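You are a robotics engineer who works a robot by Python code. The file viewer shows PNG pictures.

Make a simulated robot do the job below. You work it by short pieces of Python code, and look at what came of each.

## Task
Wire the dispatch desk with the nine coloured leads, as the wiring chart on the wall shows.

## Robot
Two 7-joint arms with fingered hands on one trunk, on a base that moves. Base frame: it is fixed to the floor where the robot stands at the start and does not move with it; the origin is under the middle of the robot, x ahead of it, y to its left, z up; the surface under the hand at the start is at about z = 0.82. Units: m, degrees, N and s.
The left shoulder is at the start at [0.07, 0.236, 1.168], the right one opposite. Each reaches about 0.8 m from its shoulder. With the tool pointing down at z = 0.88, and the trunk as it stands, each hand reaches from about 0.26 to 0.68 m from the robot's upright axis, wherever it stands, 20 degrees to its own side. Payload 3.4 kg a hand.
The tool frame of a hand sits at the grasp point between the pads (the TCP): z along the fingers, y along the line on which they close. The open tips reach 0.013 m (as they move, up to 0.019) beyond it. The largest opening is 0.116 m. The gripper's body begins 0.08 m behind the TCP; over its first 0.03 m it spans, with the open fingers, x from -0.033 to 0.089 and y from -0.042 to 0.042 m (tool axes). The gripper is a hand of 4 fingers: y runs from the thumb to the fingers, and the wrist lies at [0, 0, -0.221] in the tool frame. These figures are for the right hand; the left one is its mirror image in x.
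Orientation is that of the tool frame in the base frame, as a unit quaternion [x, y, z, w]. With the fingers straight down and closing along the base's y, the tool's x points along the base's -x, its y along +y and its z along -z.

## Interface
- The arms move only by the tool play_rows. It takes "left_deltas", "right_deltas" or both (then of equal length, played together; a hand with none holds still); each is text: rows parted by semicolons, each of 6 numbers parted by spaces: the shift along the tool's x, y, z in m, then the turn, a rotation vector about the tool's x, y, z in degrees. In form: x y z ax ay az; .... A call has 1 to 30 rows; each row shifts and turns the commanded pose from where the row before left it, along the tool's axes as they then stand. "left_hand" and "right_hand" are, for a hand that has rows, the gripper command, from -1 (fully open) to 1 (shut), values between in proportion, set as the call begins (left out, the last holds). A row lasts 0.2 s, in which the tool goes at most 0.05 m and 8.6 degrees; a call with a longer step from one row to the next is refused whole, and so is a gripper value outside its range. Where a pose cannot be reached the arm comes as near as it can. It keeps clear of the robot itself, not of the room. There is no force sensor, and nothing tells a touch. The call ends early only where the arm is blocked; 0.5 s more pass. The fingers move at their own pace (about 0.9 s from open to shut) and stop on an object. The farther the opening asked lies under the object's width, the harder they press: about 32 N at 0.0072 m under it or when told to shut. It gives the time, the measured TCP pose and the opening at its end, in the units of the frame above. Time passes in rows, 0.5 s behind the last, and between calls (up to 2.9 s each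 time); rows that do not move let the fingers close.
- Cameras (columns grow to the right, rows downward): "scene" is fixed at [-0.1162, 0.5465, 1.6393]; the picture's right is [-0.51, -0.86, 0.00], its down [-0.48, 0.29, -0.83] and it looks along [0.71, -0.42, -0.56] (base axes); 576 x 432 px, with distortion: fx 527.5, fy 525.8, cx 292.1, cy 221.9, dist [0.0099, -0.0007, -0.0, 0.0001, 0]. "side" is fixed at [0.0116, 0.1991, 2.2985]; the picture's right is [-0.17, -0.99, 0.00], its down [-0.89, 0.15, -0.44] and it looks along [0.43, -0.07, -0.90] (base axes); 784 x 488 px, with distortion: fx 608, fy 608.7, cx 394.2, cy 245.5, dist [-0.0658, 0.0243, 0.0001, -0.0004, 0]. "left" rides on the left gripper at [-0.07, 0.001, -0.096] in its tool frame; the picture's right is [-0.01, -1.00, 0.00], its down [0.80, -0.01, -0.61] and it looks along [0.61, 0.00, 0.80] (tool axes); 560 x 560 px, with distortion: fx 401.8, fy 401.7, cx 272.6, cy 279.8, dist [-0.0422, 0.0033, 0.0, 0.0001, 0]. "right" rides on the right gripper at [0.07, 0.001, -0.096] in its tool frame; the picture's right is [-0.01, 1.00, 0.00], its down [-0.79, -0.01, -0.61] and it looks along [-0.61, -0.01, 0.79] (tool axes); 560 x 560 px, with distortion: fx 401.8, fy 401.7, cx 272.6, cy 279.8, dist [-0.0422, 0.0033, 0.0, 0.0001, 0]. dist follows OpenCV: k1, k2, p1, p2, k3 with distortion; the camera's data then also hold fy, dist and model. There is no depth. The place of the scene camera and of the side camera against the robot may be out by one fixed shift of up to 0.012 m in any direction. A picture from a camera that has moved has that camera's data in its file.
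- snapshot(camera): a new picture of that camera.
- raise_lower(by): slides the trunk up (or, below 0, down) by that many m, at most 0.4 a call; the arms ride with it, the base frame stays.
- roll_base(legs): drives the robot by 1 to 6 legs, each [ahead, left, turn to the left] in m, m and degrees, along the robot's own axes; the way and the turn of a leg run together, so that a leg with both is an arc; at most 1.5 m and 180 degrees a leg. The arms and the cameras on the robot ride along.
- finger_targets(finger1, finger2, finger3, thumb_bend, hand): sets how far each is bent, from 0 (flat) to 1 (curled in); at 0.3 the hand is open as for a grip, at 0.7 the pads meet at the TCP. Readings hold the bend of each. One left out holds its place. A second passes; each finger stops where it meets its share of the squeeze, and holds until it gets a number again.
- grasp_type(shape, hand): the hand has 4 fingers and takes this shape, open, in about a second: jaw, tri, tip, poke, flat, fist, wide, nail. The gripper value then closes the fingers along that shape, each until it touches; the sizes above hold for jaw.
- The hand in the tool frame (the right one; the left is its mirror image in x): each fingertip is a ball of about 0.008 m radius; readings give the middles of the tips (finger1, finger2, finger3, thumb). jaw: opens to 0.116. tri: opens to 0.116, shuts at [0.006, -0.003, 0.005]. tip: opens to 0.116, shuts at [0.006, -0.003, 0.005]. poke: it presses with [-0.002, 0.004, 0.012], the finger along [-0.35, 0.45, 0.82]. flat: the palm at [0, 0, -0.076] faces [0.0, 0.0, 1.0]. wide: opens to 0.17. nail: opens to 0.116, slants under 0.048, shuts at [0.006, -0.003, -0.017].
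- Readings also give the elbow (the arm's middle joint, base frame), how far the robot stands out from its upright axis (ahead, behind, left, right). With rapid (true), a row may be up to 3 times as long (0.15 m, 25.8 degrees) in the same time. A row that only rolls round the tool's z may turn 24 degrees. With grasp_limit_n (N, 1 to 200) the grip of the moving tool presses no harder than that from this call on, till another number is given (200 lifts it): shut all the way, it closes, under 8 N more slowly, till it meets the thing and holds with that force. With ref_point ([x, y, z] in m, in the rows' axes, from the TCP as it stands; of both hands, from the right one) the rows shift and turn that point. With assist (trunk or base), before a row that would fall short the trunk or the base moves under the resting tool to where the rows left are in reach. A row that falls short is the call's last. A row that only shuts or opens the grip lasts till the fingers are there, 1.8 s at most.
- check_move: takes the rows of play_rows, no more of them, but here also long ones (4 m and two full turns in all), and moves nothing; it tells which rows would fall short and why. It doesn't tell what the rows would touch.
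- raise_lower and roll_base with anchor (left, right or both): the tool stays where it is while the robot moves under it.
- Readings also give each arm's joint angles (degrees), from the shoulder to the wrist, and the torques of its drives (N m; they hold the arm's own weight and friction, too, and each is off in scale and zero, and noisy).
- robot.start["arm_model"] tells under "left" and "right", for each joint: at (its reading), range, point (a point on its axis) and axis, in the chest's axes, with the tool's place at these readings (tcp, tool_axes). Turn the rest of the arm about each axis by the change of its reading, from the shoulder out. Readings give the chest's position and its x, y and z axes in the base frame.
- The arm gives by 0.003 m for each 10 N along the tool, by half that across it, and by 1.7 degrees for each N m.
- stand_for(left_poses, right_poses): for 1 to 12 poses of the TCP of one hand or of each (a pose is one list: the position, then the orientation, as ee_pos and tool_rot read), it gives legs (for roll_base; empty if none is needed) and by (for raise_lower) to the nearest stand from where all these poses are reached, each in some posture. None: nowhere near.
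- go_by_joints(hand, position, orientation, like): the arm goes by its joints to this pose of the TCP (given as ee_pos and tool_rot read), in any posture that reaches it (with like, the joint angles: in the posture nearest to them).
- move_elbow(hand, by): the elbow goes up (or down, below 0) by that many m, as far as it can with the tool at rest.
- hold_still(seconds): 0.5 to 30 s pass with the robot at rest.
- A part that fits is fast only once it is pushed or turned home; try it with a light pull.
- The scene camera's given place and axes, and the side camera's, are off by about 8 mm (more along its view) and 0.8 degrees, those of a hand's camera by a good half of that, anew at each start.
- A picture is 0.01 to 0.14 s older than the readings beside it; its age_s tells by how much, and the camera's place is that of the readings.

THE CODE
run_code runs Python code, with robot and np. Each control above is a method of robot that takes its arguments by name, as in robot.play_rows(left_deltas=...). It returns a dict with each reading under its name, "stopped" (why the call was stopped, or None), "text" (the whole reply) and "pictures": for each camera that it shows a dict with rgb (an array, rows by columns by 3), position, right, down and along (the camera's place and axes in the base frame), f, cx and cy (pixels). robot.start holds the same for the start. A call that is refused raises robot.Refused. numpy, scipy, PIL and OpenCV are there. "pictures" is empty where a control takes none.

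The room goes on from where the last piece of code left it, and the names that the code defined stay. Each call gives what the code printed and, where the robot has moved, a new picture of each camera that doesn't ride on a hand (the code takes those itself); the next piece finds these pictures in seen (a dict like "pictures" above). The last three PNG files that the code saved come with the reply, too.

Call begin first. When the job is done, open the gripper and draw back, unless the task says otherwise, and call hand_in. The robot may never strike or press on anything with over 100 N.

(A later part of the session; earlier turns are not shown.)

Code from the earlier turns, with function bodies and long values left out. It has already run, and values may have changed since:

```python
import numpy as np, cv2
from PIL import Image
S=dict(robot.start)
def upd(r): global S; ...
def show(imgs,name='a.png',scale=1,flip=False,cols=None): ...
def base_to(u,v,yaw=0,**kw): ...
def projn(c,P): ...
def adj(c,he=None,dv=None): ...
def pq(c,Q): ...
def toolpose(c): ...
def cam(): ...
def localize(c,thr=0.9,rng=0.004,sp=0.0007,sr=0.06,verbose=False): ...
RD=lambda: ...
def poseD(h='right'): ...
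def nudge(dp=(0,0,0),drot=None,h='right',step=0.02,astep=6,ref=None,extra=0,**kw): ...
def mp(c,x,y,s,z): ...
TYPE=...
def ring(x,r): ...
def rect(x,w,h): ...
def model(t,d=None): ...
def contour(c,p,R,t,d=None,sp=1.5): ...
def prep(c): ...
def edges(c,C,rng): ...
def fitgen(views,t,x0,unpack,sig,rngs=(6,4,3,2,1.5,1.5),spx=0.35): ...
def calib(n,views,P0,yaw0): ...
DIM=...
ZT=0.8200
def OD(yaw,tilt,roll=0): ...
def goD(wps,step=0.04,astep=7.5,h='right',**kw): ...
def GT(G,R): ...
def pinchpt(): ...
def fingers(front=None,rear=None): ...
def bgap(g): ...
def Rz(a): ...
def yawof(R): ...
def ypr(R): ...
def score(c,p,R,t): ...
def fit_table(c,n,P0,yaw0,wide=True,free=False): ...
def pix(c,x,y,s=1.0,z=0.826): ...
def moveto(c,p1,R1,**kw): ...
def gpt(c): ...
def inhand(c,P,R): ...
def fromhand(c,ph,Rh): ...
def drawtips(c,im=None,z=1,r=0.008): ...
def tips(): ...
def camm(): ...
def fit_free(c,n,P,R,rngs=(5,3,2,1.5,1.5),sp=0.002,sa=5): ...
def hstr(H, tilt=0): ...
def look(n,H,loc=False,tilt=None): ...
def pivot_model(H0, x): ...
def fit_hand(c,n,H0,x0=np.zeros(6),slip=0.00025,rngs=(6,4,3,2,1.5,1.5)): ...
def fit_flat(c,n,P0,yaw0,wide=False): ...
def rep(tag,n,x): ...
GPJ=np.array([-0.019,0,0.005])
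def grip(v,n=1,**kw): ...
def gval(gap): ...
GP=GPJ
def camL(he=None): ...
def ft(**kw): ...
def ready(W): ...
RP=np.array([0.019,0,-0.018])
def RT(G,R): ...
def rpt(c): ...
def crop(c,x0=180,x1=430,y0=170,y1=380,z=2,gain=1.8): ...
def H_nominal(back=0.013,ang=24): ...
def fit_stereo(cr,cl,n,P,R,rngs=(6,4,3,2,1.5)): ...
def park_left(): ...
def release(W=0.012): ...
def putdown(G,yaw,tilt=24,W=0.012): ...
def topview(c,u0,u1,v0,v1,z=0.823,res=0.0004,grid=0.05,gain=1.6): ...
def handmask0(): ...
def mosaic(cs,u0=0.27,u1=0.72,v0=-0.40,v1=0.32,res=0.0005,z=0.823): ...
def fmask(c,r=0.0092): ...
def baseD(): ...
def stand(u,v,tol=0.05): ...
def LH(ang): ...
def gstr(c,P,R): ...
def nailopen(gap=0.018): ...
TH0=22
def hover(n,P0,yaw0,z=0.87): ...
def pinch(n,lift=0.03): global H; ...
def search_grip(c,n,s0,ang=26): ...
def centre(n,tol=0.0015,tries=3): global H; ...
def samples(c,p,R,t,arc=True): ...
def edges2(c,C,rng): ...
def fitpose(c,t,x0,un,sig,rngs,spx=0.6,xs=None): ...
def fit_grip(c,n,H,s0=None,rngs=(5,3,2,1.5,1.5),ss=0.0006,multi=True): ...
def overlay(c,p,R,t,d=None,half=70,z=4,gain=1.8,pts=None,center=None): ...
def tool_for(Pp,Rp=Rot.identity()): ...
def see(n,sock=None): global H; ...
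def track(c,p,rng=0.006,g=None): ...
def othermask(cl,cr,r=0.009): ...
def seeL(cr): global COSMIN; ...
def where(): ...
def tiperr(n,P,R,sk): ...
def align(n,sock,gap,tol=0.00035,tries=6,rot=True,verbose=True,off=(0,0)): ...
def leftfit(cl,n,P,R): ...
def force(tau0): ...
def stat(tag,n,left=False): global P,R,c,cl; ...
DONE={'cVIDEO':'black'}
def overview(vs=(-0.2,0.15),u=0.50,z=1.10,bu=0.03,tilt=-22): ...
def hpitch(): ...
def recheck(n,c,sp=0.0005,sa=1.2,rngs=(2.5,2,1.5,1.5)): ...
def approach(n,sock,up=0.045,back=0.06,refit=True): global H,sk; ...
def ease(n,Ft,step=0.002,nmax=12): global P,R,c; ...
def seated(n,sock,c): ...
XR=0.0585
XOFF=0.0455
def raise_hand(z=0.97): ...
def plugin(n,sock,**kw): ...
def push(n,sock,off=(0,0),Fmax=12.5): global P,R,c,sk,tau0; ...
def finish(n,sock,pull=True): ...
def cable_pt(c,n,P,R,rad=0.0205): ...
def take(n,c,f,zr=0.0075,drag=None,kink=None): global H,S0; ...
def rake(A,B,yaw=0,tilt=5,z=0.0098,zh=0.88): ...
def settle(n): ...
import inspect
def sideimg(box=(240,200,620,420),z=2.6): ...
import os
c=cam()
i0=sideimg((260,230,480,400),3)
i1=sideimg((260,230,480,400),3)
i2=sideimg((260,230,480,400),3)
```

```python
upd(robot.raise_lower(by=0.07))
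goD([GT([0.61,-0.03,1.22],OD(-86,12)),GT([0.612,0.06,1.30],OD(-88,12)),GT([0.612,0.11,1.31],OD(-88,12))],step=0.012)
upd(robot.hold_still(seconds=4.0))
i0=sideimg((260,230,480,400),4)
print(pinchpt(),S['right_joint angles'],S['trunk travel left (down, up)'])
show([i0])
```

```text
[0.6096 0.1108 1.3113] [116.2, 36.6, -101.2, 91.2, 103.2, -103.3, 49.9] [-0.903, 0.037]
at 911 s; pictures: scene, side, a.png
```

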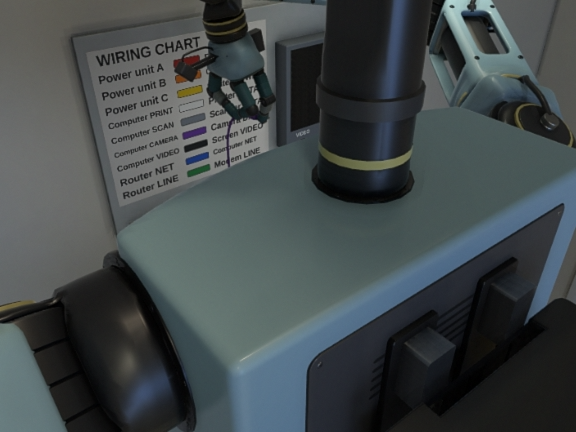

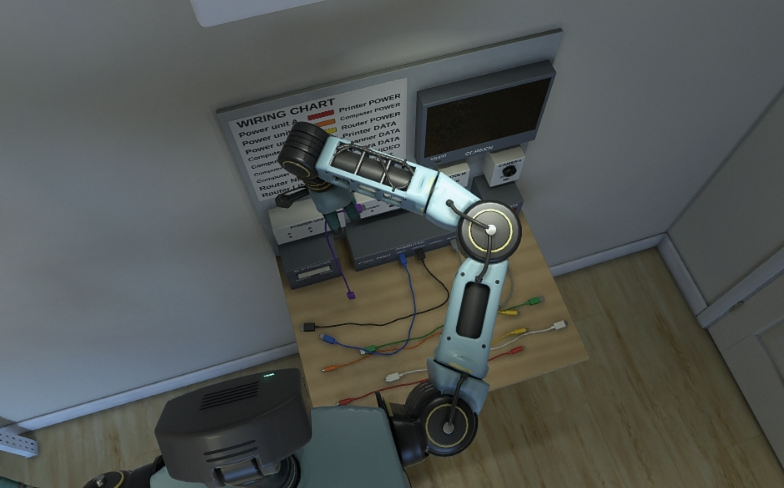

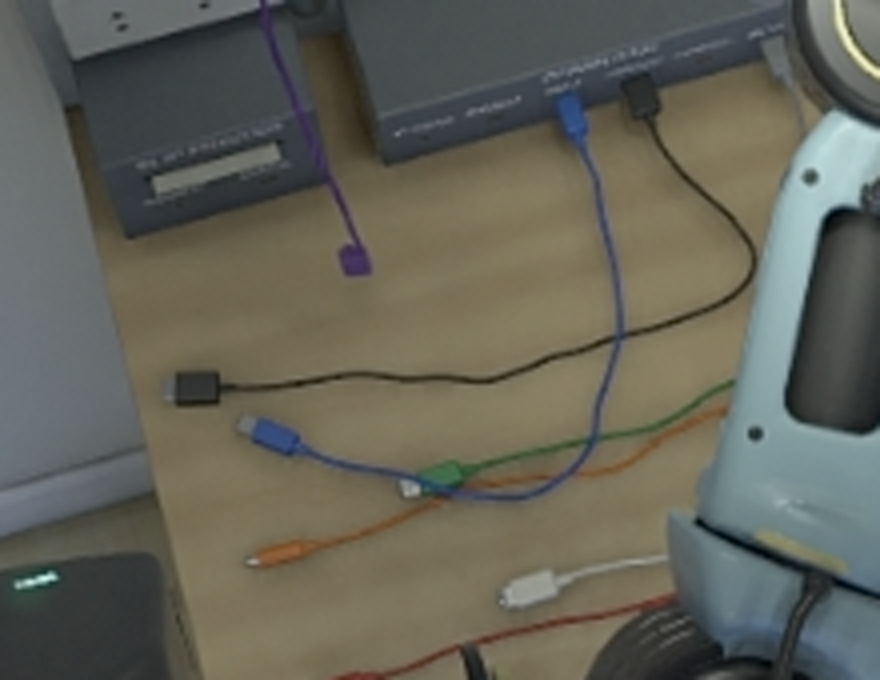

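```python
ims=[]
for k in range(5):
    ims.append(sideimg((330,265,375,315),8));upd(robot.hold_still(seconds=0.5+0.2*k))
print(DIM,TYPE)
show(ims)
```

```text
{'usb': array([27.8 , 17.05,  9.6 ,  1.85,  9.1 , 12.1 ,  4.3 ,  1.55]), 'hdmi': array([27.8 , 20.85, 10.8 ,  2.  ,  9.1 , 14.  ,  4.3 ,  1.5 ]), 'rj': array([27.8 , 14.95, 12.7 ,  1.95, 12.  , 11.6 ,  8.1 ,  1.5 ]), 'bar': array([28.  , 11.9 , 11.9 ,  1.06,  8.9 ,  5.45,  5.45,  1.2 ])} {'purple': 'usb', 'white': 'usb', 'grey': 'usb', 'black': 'hdmi', 'blue': 'rj', 'green': 'rj', 'red': 'bar', 'orange': 'bar', 'yellow': 'bar'}
at 919 s; pictures: scene, side, a.png
```

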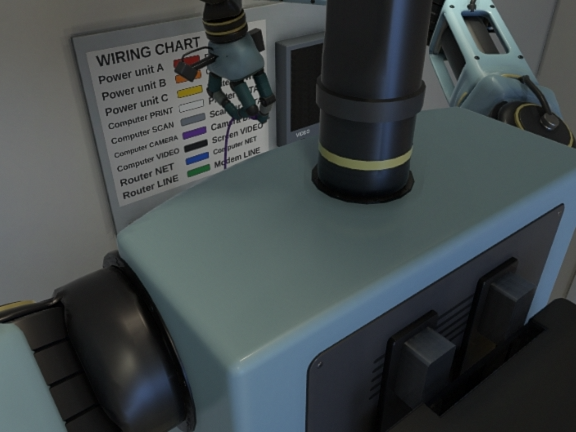

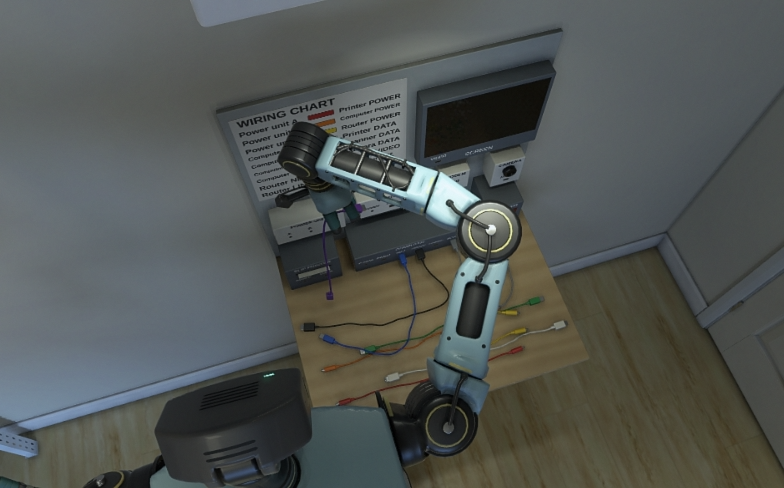

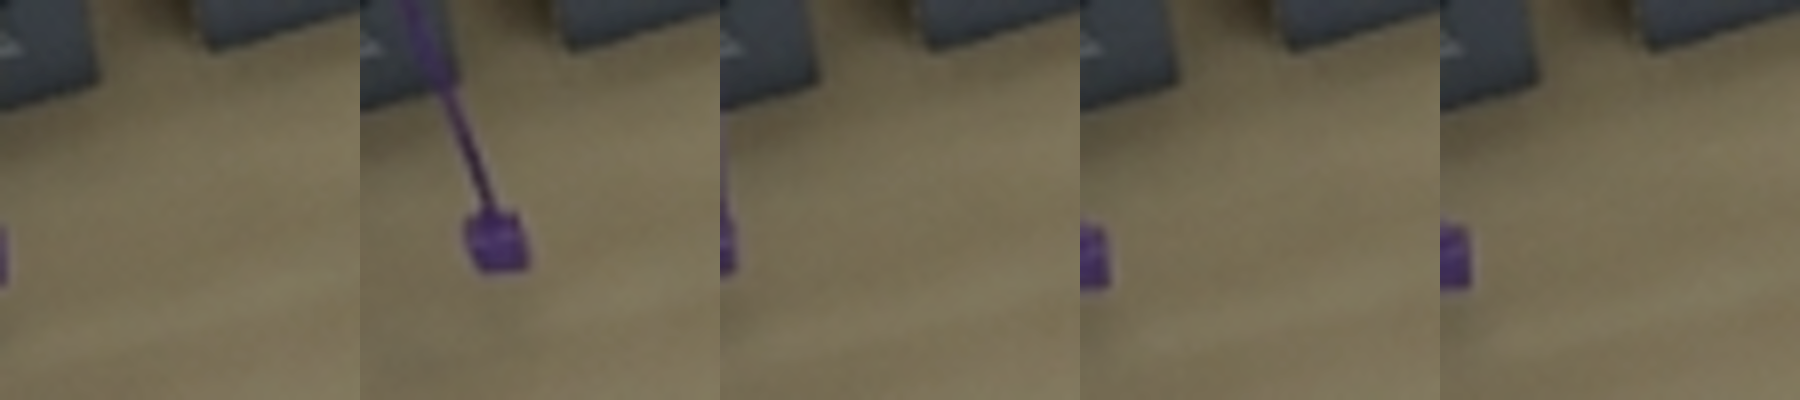

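```python
goD([GT([0.675,0.185,1.31],OD(-3,14))],step=0.006,astep=3)
upd(robot.hold_still(seconds=3))
upd(robot.raise_lower(by=-0.035))
upd(robot.hold_still(seconds=2))
i0=sideimg((260,230,480,400),3)
goD([GT([0.672,0.14,1.258],OD(-3,14)),GT([0.67,0.07,1.245],OD(-3,14)),GT([0.665,-0.04,1.205],OD(-5,14))],step=0.012)
i1=sideimg((260,230,480,400),3)
print(pinchpt(),S['right_joint angles'])
show([i0,i1])
```

```text
[ 0.667  -0.0382  1.2028] [105.0, 67.8, -98.5, 96.9, 88.5, -83.0, -56.5]
at 940 s; pictures: scene, side, a.png
```

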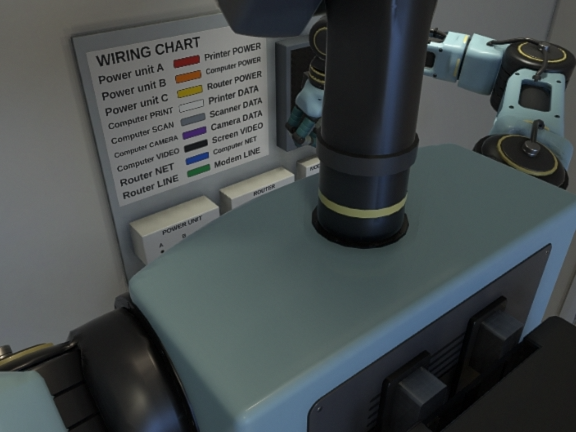

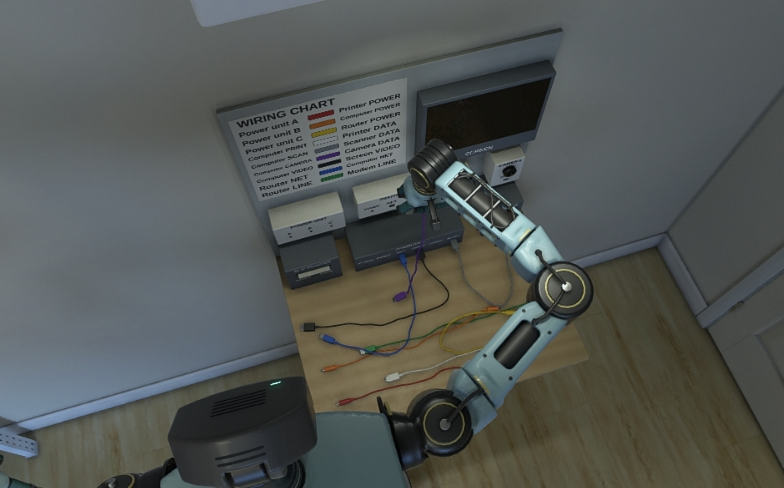

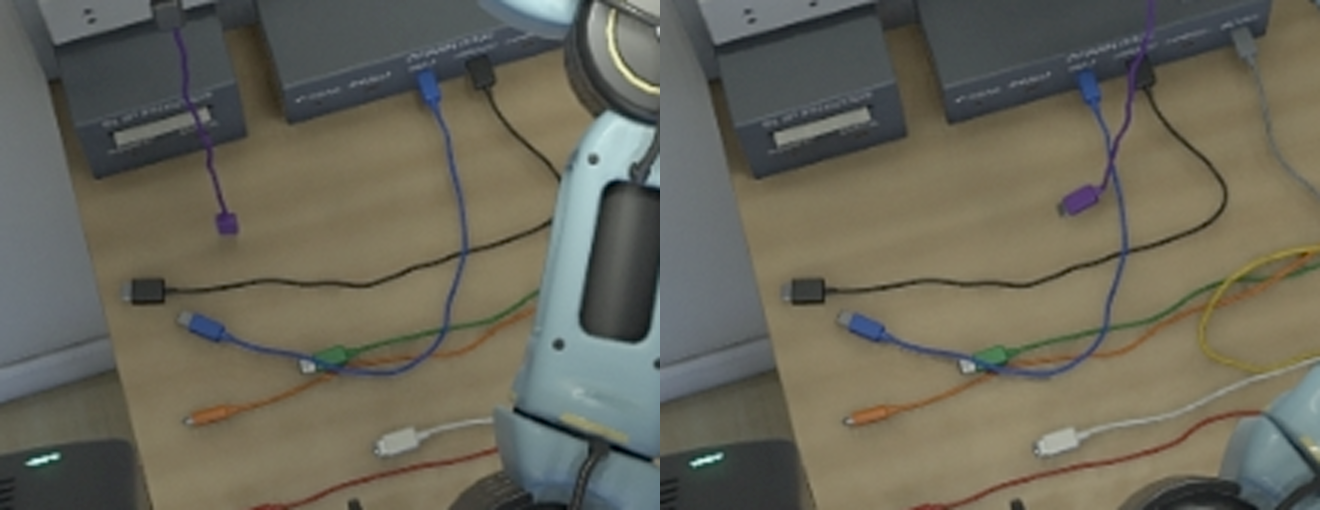

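```python
goD([GT([0.675,0.03,1.235],OD(-3,14)),GT([0.678,0.05,1.275],OD(-3,14))],step=0.006)
goD([GT([0.682,0.215,1.275],OD(-3,14))],step=0.006)
upd(robot.hold_still(seconds=3))
i0=sideimg((260,230,480,400),3)
goD([GT([0.682,0.205,1.250],OD(-3,14)),GT([0.68,0.17,1.228],OD(-3,14)),GT([0.677,0.12,1.20],OD(-3,14))],step=0.007)
i1=sideimg((260,230,480,400),3)
print(pinchpt(),S['right_joint angles'])
show([i0,i1])
```

```text
[0.6757 0.1186 1.1993] [105.9, 47.9, -100.5, 99.5, 89.5, -81.4, -36.0]
at 962 s; pictures: scene, side, a.png
```

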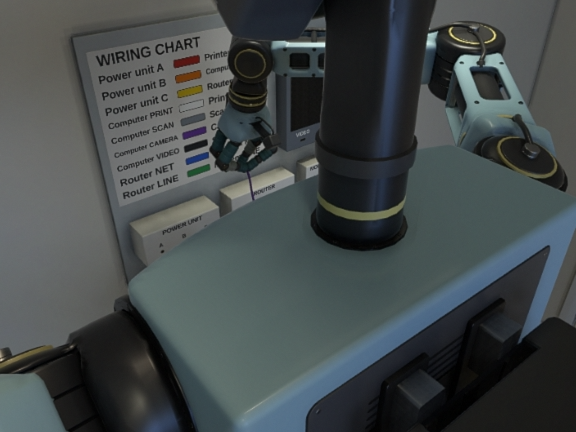

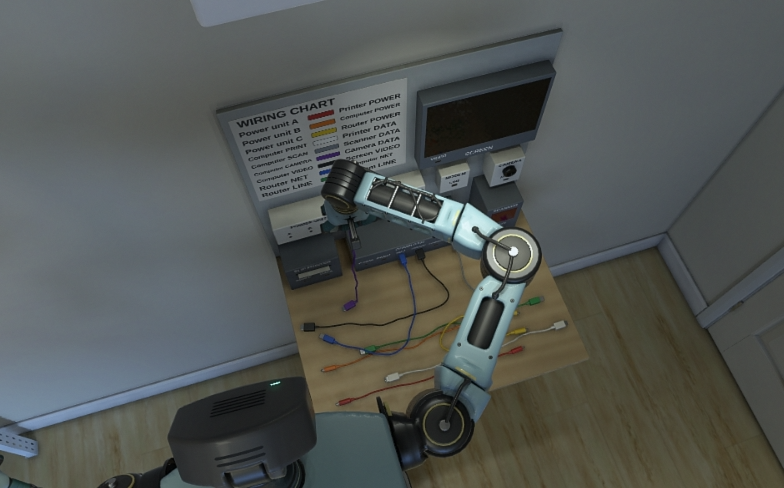

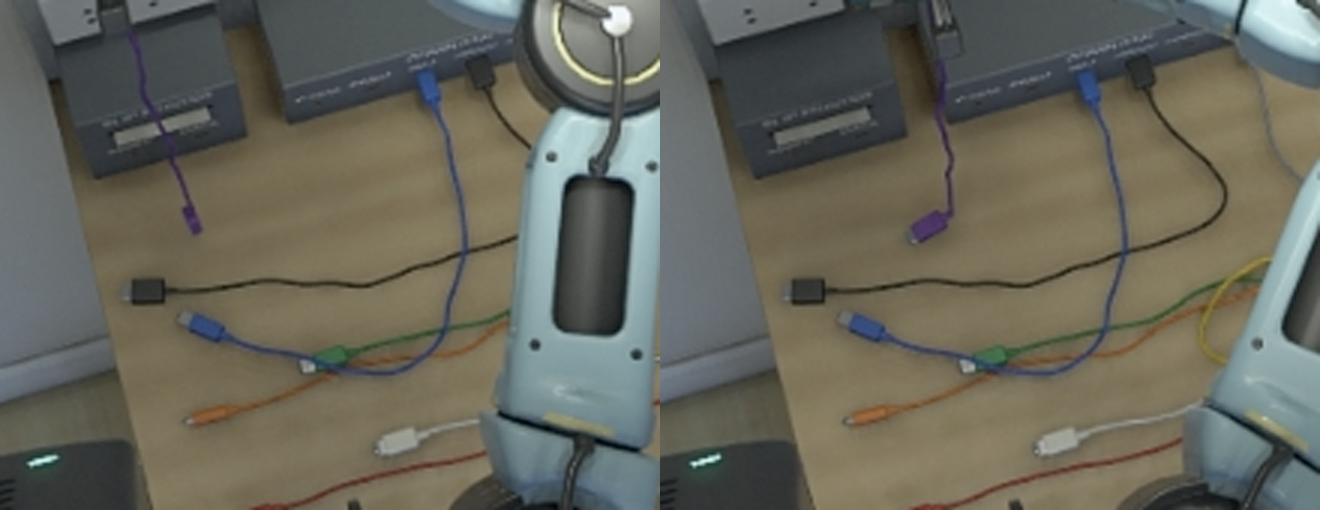

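```python
goD([GT([0.665,0.02,1.14],OD(-3,16)),GT([0.645,-0.085,1.05],OD(-5,18))],step=0.012)
i0=sideimg((260,230,520,400),3)
upd(robot.raise_lower(by=-0.10,anchor='right'))
goD([GT([0.625,-0.125,0.97],OD(-5,22))],step=0.012)
base_to(0.17,0.06,anchor='right')
print(pinchpt(),S['right_joint angles'],S['chest position'],baseD())
i1=sideimg((260,230,520,400),3)
show([i0,i1])
```

```text
[ 0.6254 -0.1255  0.969 ] [91.0, 55.7, -109.4, 129.2, 55.7, -72.5, -4.3] [0.1648, 0.0822, 1.2613] [0.1715 0.056 ]
at 981 s; pictures: scene, side, a.png
```

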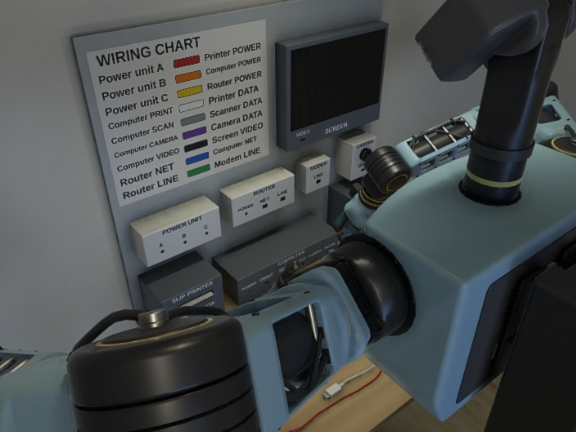

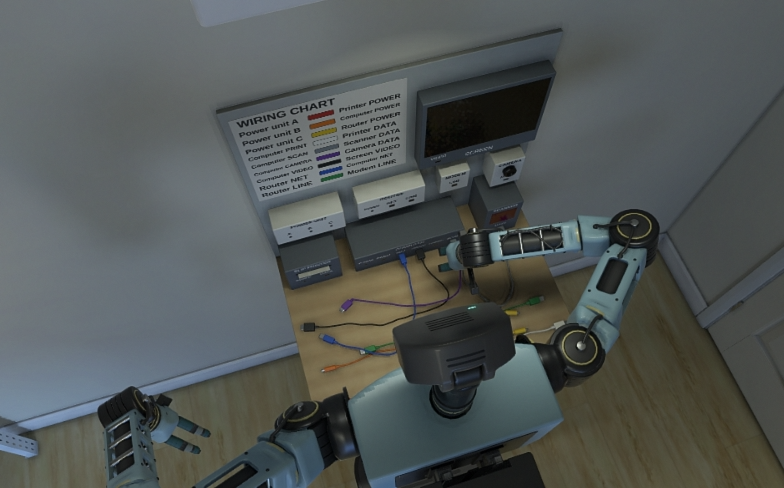

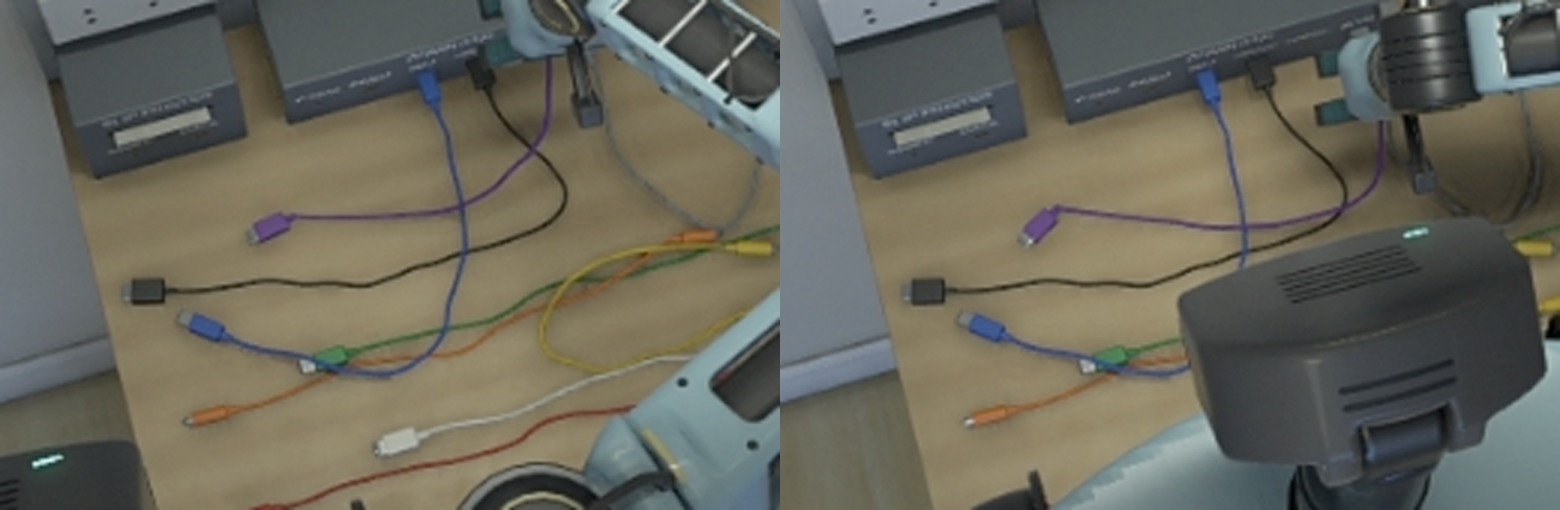

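```python
a,c,g=approach('purple','cCAMERA');show(a+[sideimg((260,230,520,400),2.5)])
```

```text
high q [13.4  3.  -1.3] ypr(27) [ 4.6  2.6 -0.9] -> q [13.4  3.  -1.4] ypr(27) [ 1.8  4.2 -1.3] 0.96 48 18 q [79.3, 49.8, -114.2, 123.4, 32.8, -67.1, 7.3]
align 2 n 5 gap 21.3 tip err [0.07 0.11] ang [ 0.2 -0.1  0.2]
near dtip [0.   0.01 0.06] q [13.4  3.  -1.4] ypr(27) [ 1.9  4.1 -1.2] 0.92 47 17
at 990 s; pictures: scene, side
```

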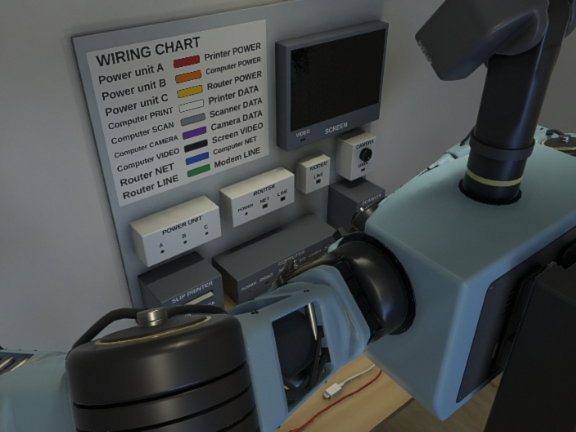

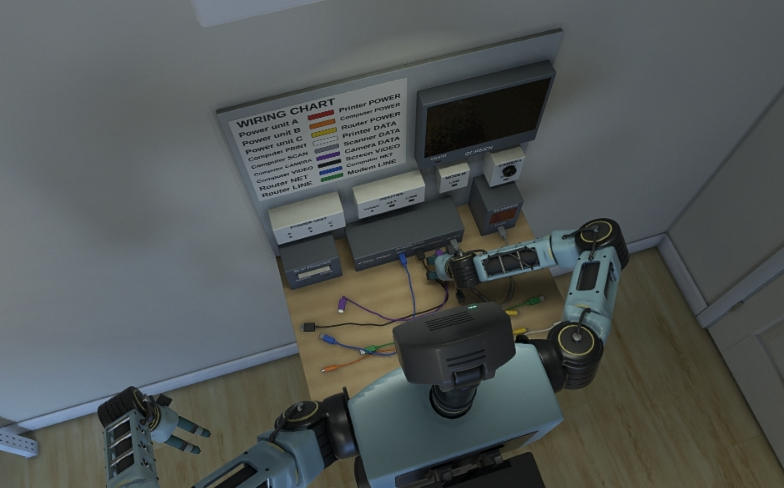

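```python
def show(imgs,name='a.png',scale=1,flip=False,cols=None):
    ims=[(i['rgb'] if isinstance(i,dict) else i) for i in imgs]
    if flip: ims=[i[::-1,::-1] for i in ims]
    if scale!=1: ims=[cv2.resize(np.ascontiguousarray(i),None,fx=scale,fy=scale,interpolation=cv2.INTER_CUBIC) for i in ims]
    rows=[[]]
    for i in ims:
        if rows[-1] and (sum(j.shape[1] for j in rows[-1])+i.shape[1]>2000 or (cols and len(rows[-1])>=cols)): rows.append([])
        rows[-1].append(i)
    W=max(sum(j.shape[1] for j in r) for r in rows);Hh=[max(j.shape[0] for j in r) for r in rows]
    out=np.zeros((sum(Hh),W,3),np.uint8);y=0
    for r,h in zip(rows,Hh):
        x=0
        for j in r: out[y:y+j.shape[0],x:x+j.shape[1]]=j;x+=j.shape[1]
        y+=h
    if max(out.shape[:2])>2000:
        s=2000/max(out.shape[:2]);out=cv2.resize(out,None,fx=s*0.999,fy=s*0.999,interpolation=cv2.INTER_AREA)
    Image.fromarray(out).save(name)
show(a+[sideimg((260,230,520,400),2.5)])
```

```text
at 993 s; pictures: a.png
```

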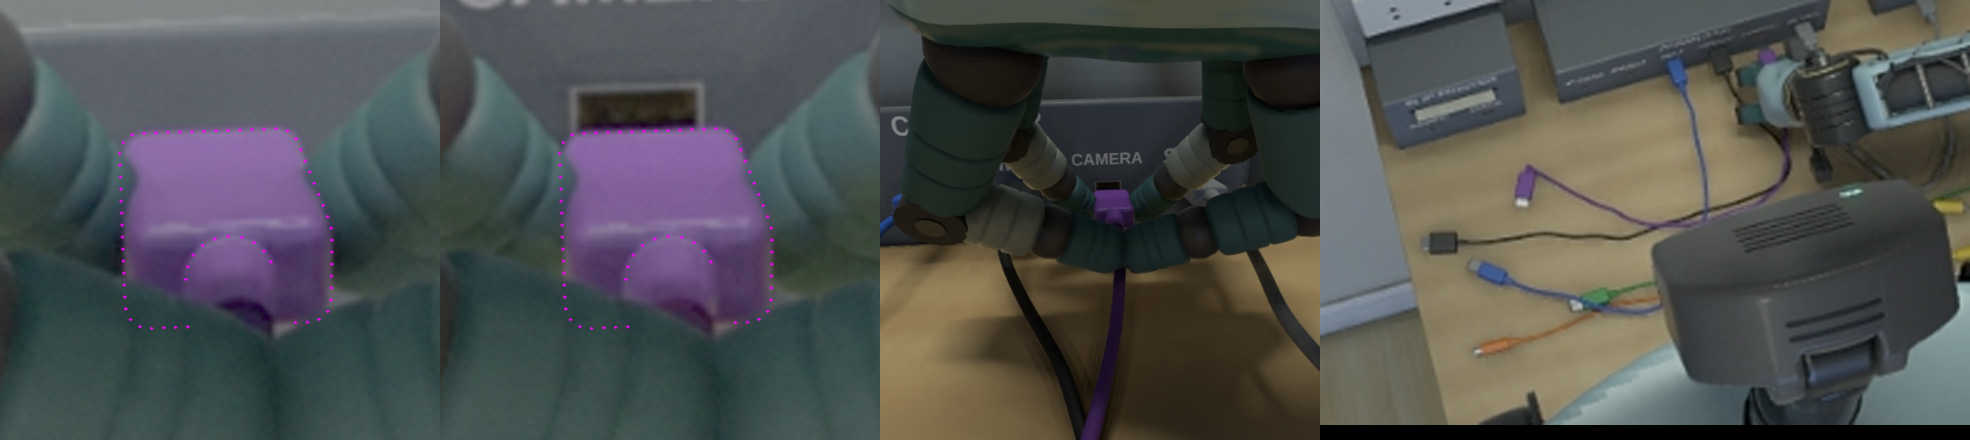

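```python
ims=plugin('purple','cCAMERA');show(ims+[sideimg((260,230,520,400),2.5)]);print(DONE)
```

```text
align 1 n 5 gap 15.8 tip err [ 0.18 -0.43] ang [ 0.2 -0.1  0.3]
10.7(0.4,-1.2)F1 10.0(-0.1,-0.3)F1 9.2(-0.2,-0.1)F3 7.6(0.2,-0.3)F5 7.4(0.1,0.8)F5 6.2(-0.1,-0.1)F6 5.6(-0.2,-0.1)F7 5.4(-0.2,0.2)F8 1.9(-0.2,0.4)F6 SNAP 0.4(-0.1,0.3)F8 0.4(-0.1,0.3)F7 -0.1(-0.1,0.5)F10 OK
-0.1/F8 0.2/F5 0.4/F3 0.7/F2 1.3/F-2 1.7/F-4
pull gave mm 1.8
1.8/F-3 1.5/F-0 1.2/F3
cCAMERA purple out by mm -0.74 inl 0.57 71 labels 7
{'cVIDEO': 'black', 'cNET': 'blue', 'scanner': 'grey', 'cSCAN': 'grey', 'cCAMERA': 'purple'}
at 1014 s; pictures: scene, side, a.png
```

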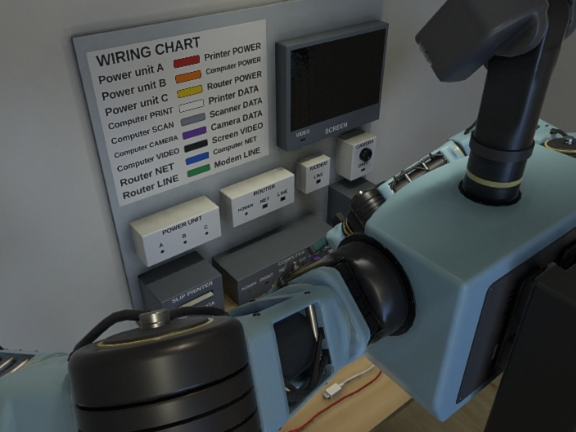

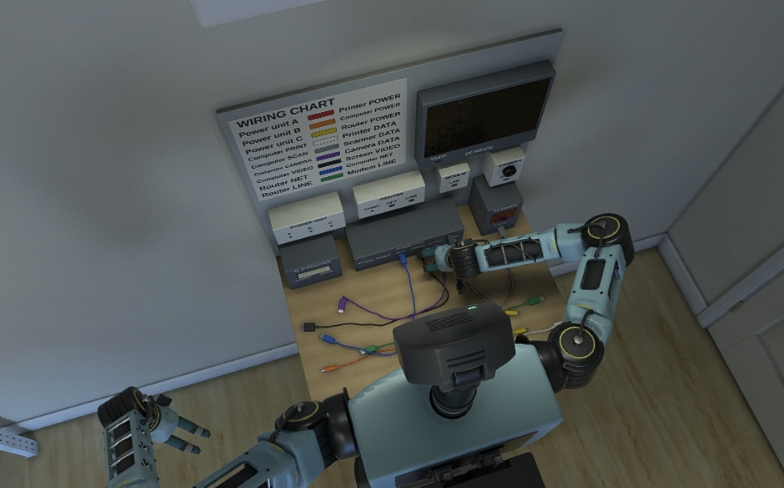

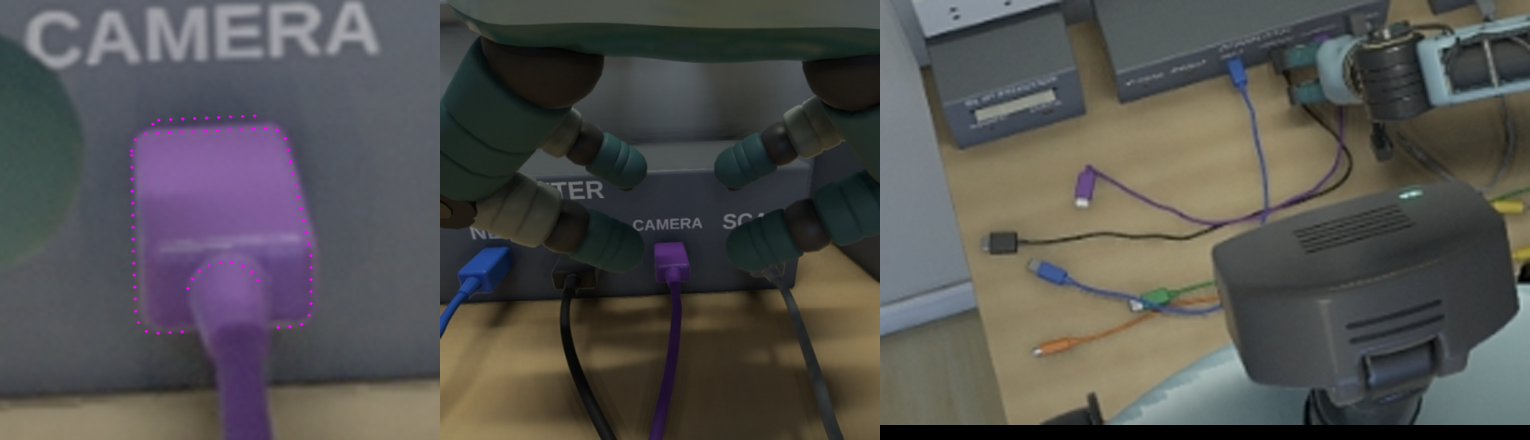

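```python
nudge((-0.04,0,0.05));raise_hand(0.98)
OV=overview(vs=(0.13,),u=0.56,z=1.05,bu=0.10)
show([mosaic(OV,0.40,0.72,-0.12,0.32,res=0.0004),OV[0]['rgb'][::-1,::-1]])
```

```text
at 1024 s; pictures: scene, side, a.png
```

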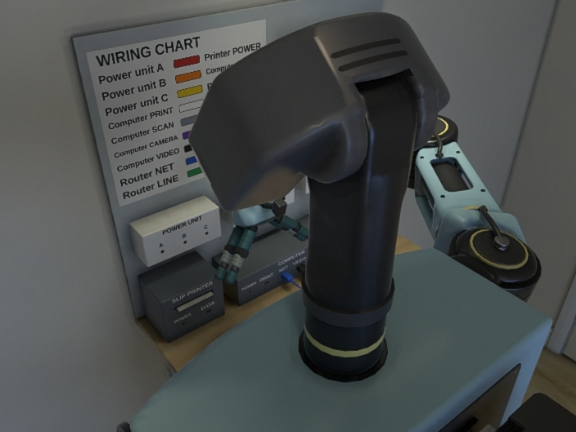

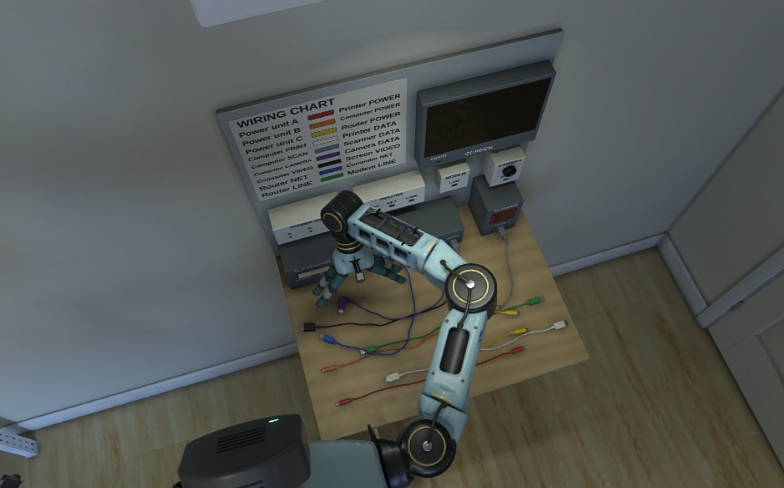

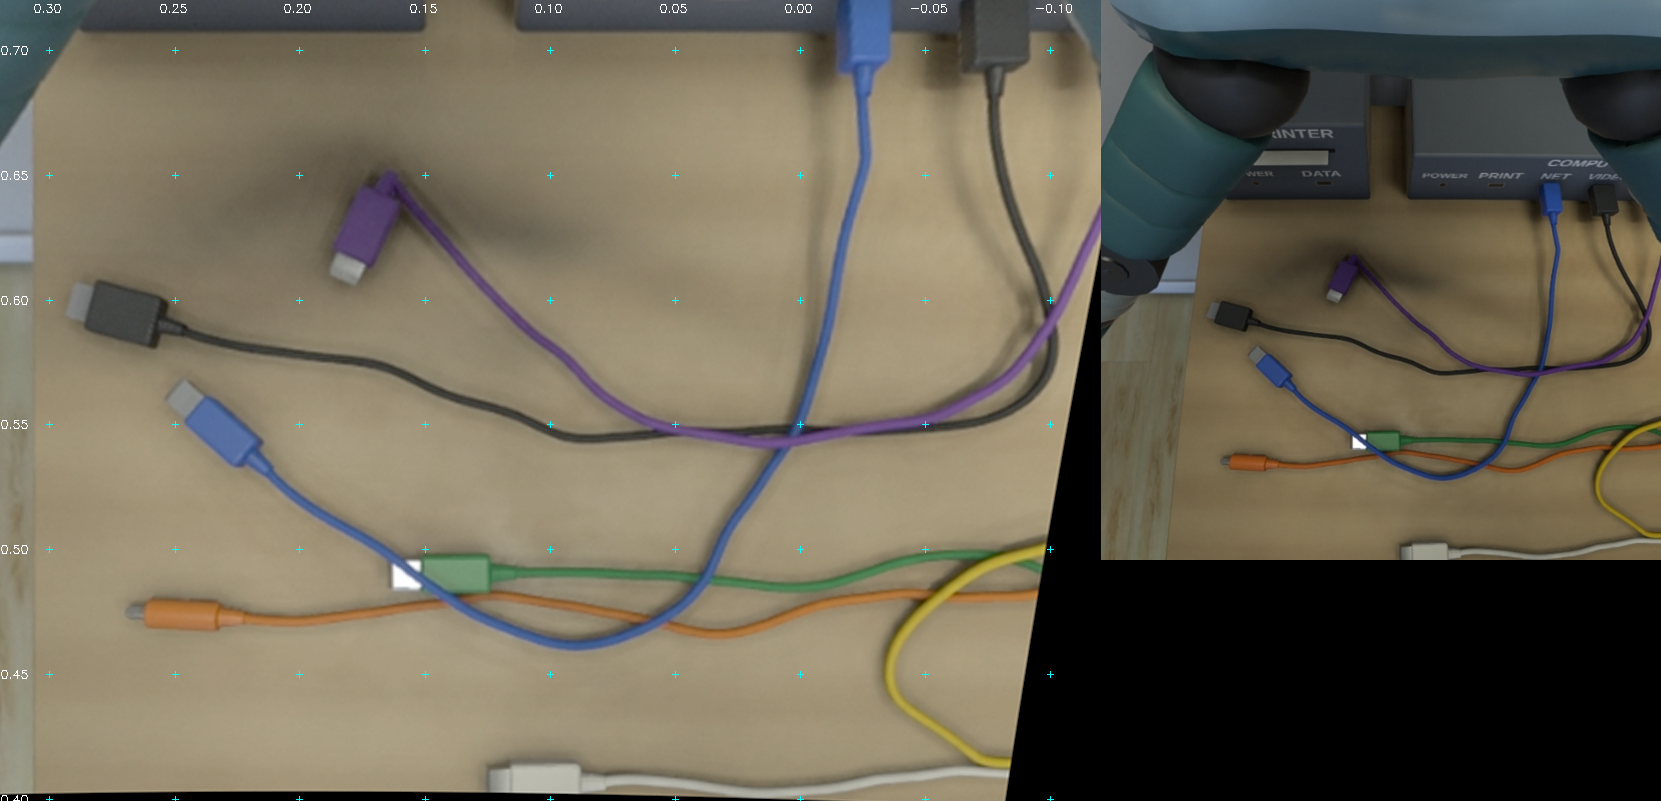

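```python
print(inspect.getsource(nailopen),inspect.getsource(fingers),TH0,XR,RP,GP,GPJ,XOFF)
def cablegrab(G,yaw,gap=0.018,z=0.0075,zh=0.87,look=True):
    nailopen(gap);R=OD(yaw,TH0);p,r=poseD();wps=[]
    if p[2]<0.91: wps.append((p*[1,1,0]+[0,0,0.93],r))
    wps+=[RT([G[0],G[1],0.93],R),RT([G[0],G[1],zh],R)]
    goD(wps);c=localize(camm(),rng=0.003)
    return c
base_to(0.15,0.30)
G0=np.array([0.604,0.123]);c=cablegrab(G0,44)
print(c['n'],S['right_joint angles'])
im=c['rgb'].copy();u=projn(c,np.array([[G0[0],G0[1],ZT+0.002]]))[0];cv2.circle(im,(int(u[0]),int(u[1])),4,(255,255,0),1)
show([im[::-1,::-1],sideimg((260,200,520,400),2.5)])
```

```text
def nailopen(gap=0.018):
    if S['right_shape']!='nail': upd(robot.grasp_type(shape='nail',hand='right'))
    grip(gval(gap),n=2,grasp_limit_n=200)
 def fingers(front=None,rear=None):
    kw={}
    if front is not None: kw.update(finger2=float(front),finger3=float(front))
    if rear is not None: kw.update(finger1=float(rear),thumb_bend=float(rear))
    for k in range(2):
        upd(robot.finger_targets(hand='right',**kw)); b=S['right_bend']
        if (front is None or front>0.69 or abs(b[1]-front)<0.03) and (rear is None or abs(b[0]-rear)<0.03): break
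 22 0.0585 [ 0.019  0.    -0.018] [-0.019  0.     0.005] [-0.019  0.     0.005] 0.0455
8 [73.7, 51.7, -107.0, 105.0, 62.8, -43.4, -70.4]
at 1031 s; pictures: scene, side, a.png
```

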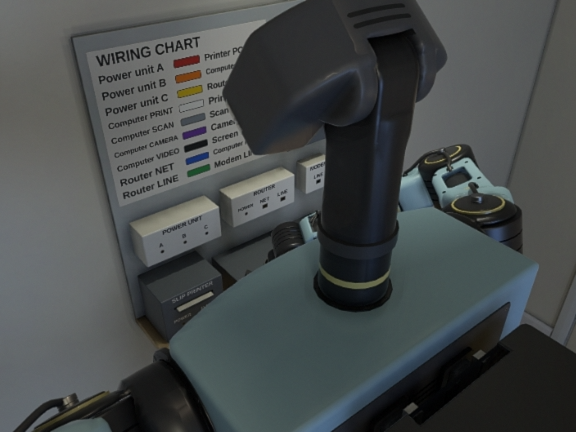

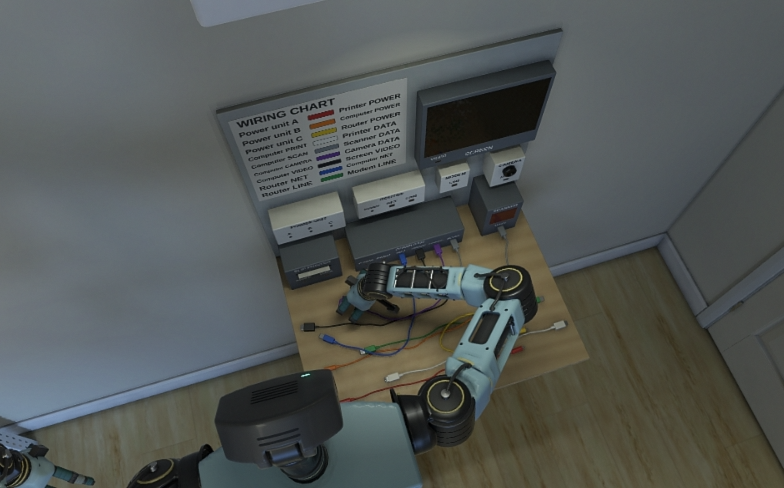

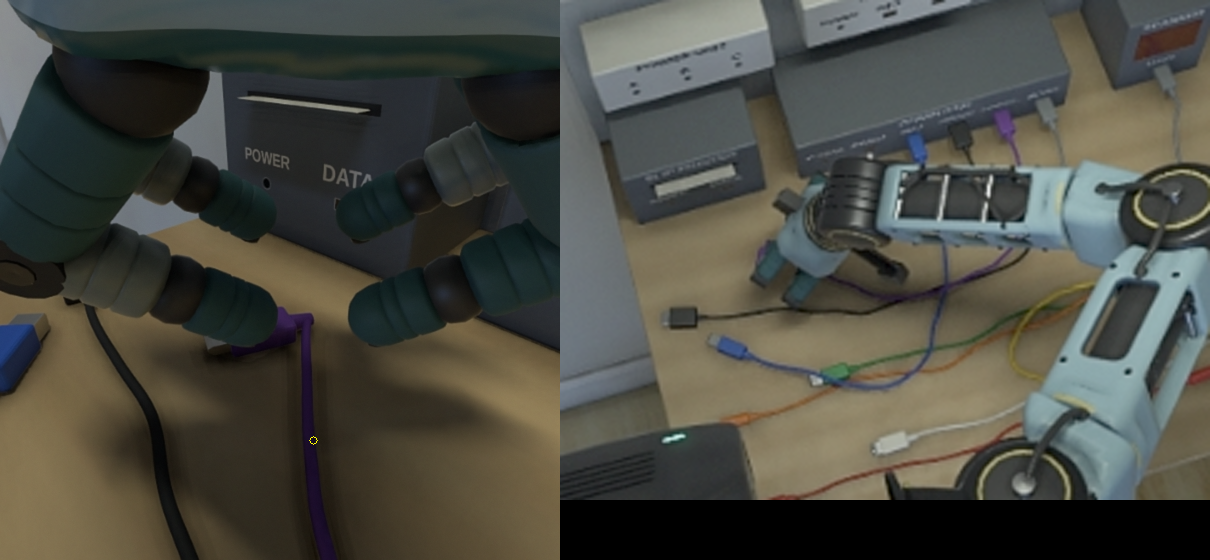

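```python
def cabledown(c,G,yaw,z=0.0075):
    R=OD(yaw,TH0)
    moveto(c,*RT([G[0],G[1],ZT+0.028],R),step=0.012);c=camm()
    moveto(c,*RT([G[0],G[1],ZT+z],R),step=0.008)
    grip(1,n=3,grasp_limit_n=8);nudge((0,0,0.010),step=0.006)
def rptD():
    p,r=poseD();return p+r.apply(RP)
cabledown(c,G0+[-0.0005,0.0005],44)
c1=camm();z=rptD()[2]
goD([RT([0.585,0.095,z],OD(52,TH0)),RT([0.575,0.062,z],OD(66,TH0))],step=0.007,astep=4)
c2=camm()
show([c1['rgb'][::-1,::-1],c2['rgb'][::-1,::-1],sideimg((260,200,520,400),2.5)])
```

```text
at 1038 s; pictures: scene, side, a.png
```

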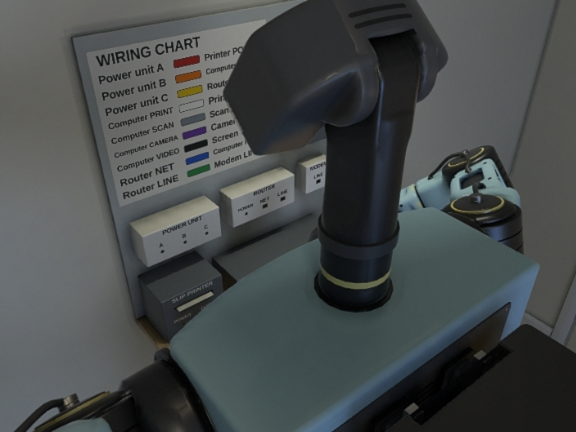

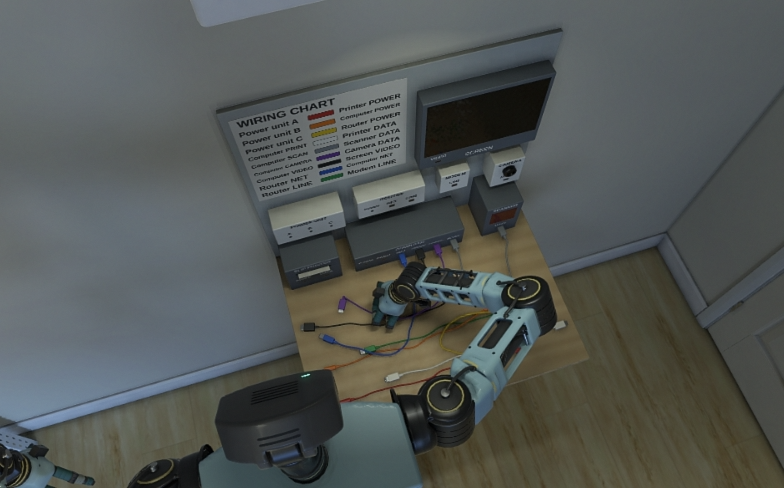

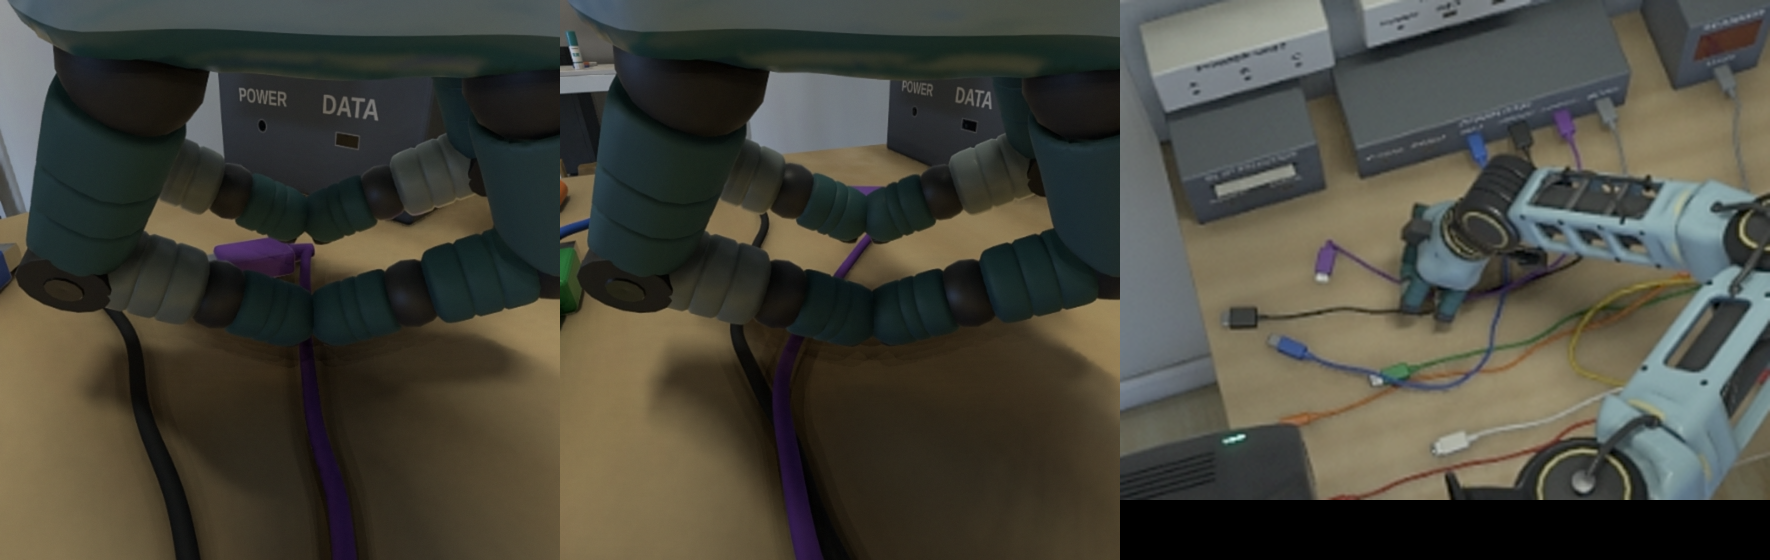

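```python
print('empty',S['right_gripper_width'],S['right_bend'],tips())
c=cablegrab(G0,44);cabledown(c,G0+[-0.001,0.001],44,z=0.005)
c1=camm();print(S['right_gripper_width'],S['right_bend'],tips(),rpt(c1),rpt(localize(c1,rng=0.003)))
show([c1['rgb'][::-1,::-1],sideimg((260,200,520,400),2.5)])
```

```text
empty 0.0002 [0.76, 0.76, 0.76, 0.55] [[19.6, 6.3, -18.4], [-18.4, 5.9, -17.3], [-19.5, -4.9, -17.1], [19.3, -6.3, -17.9]]
0.0 [0.76, 0.76, 0.76, 0.55] [[19.2, 7.5, -18.7], [-18.5, 5.9, -17.3], [-19.2, -6.6, -17.0], [19.0, -6.3, -18.0]] [0.6037 0.1236 0.8357] [0.6035 0.1238 0.8367]
at 1046 s; pictures: scene, side, a.png
```

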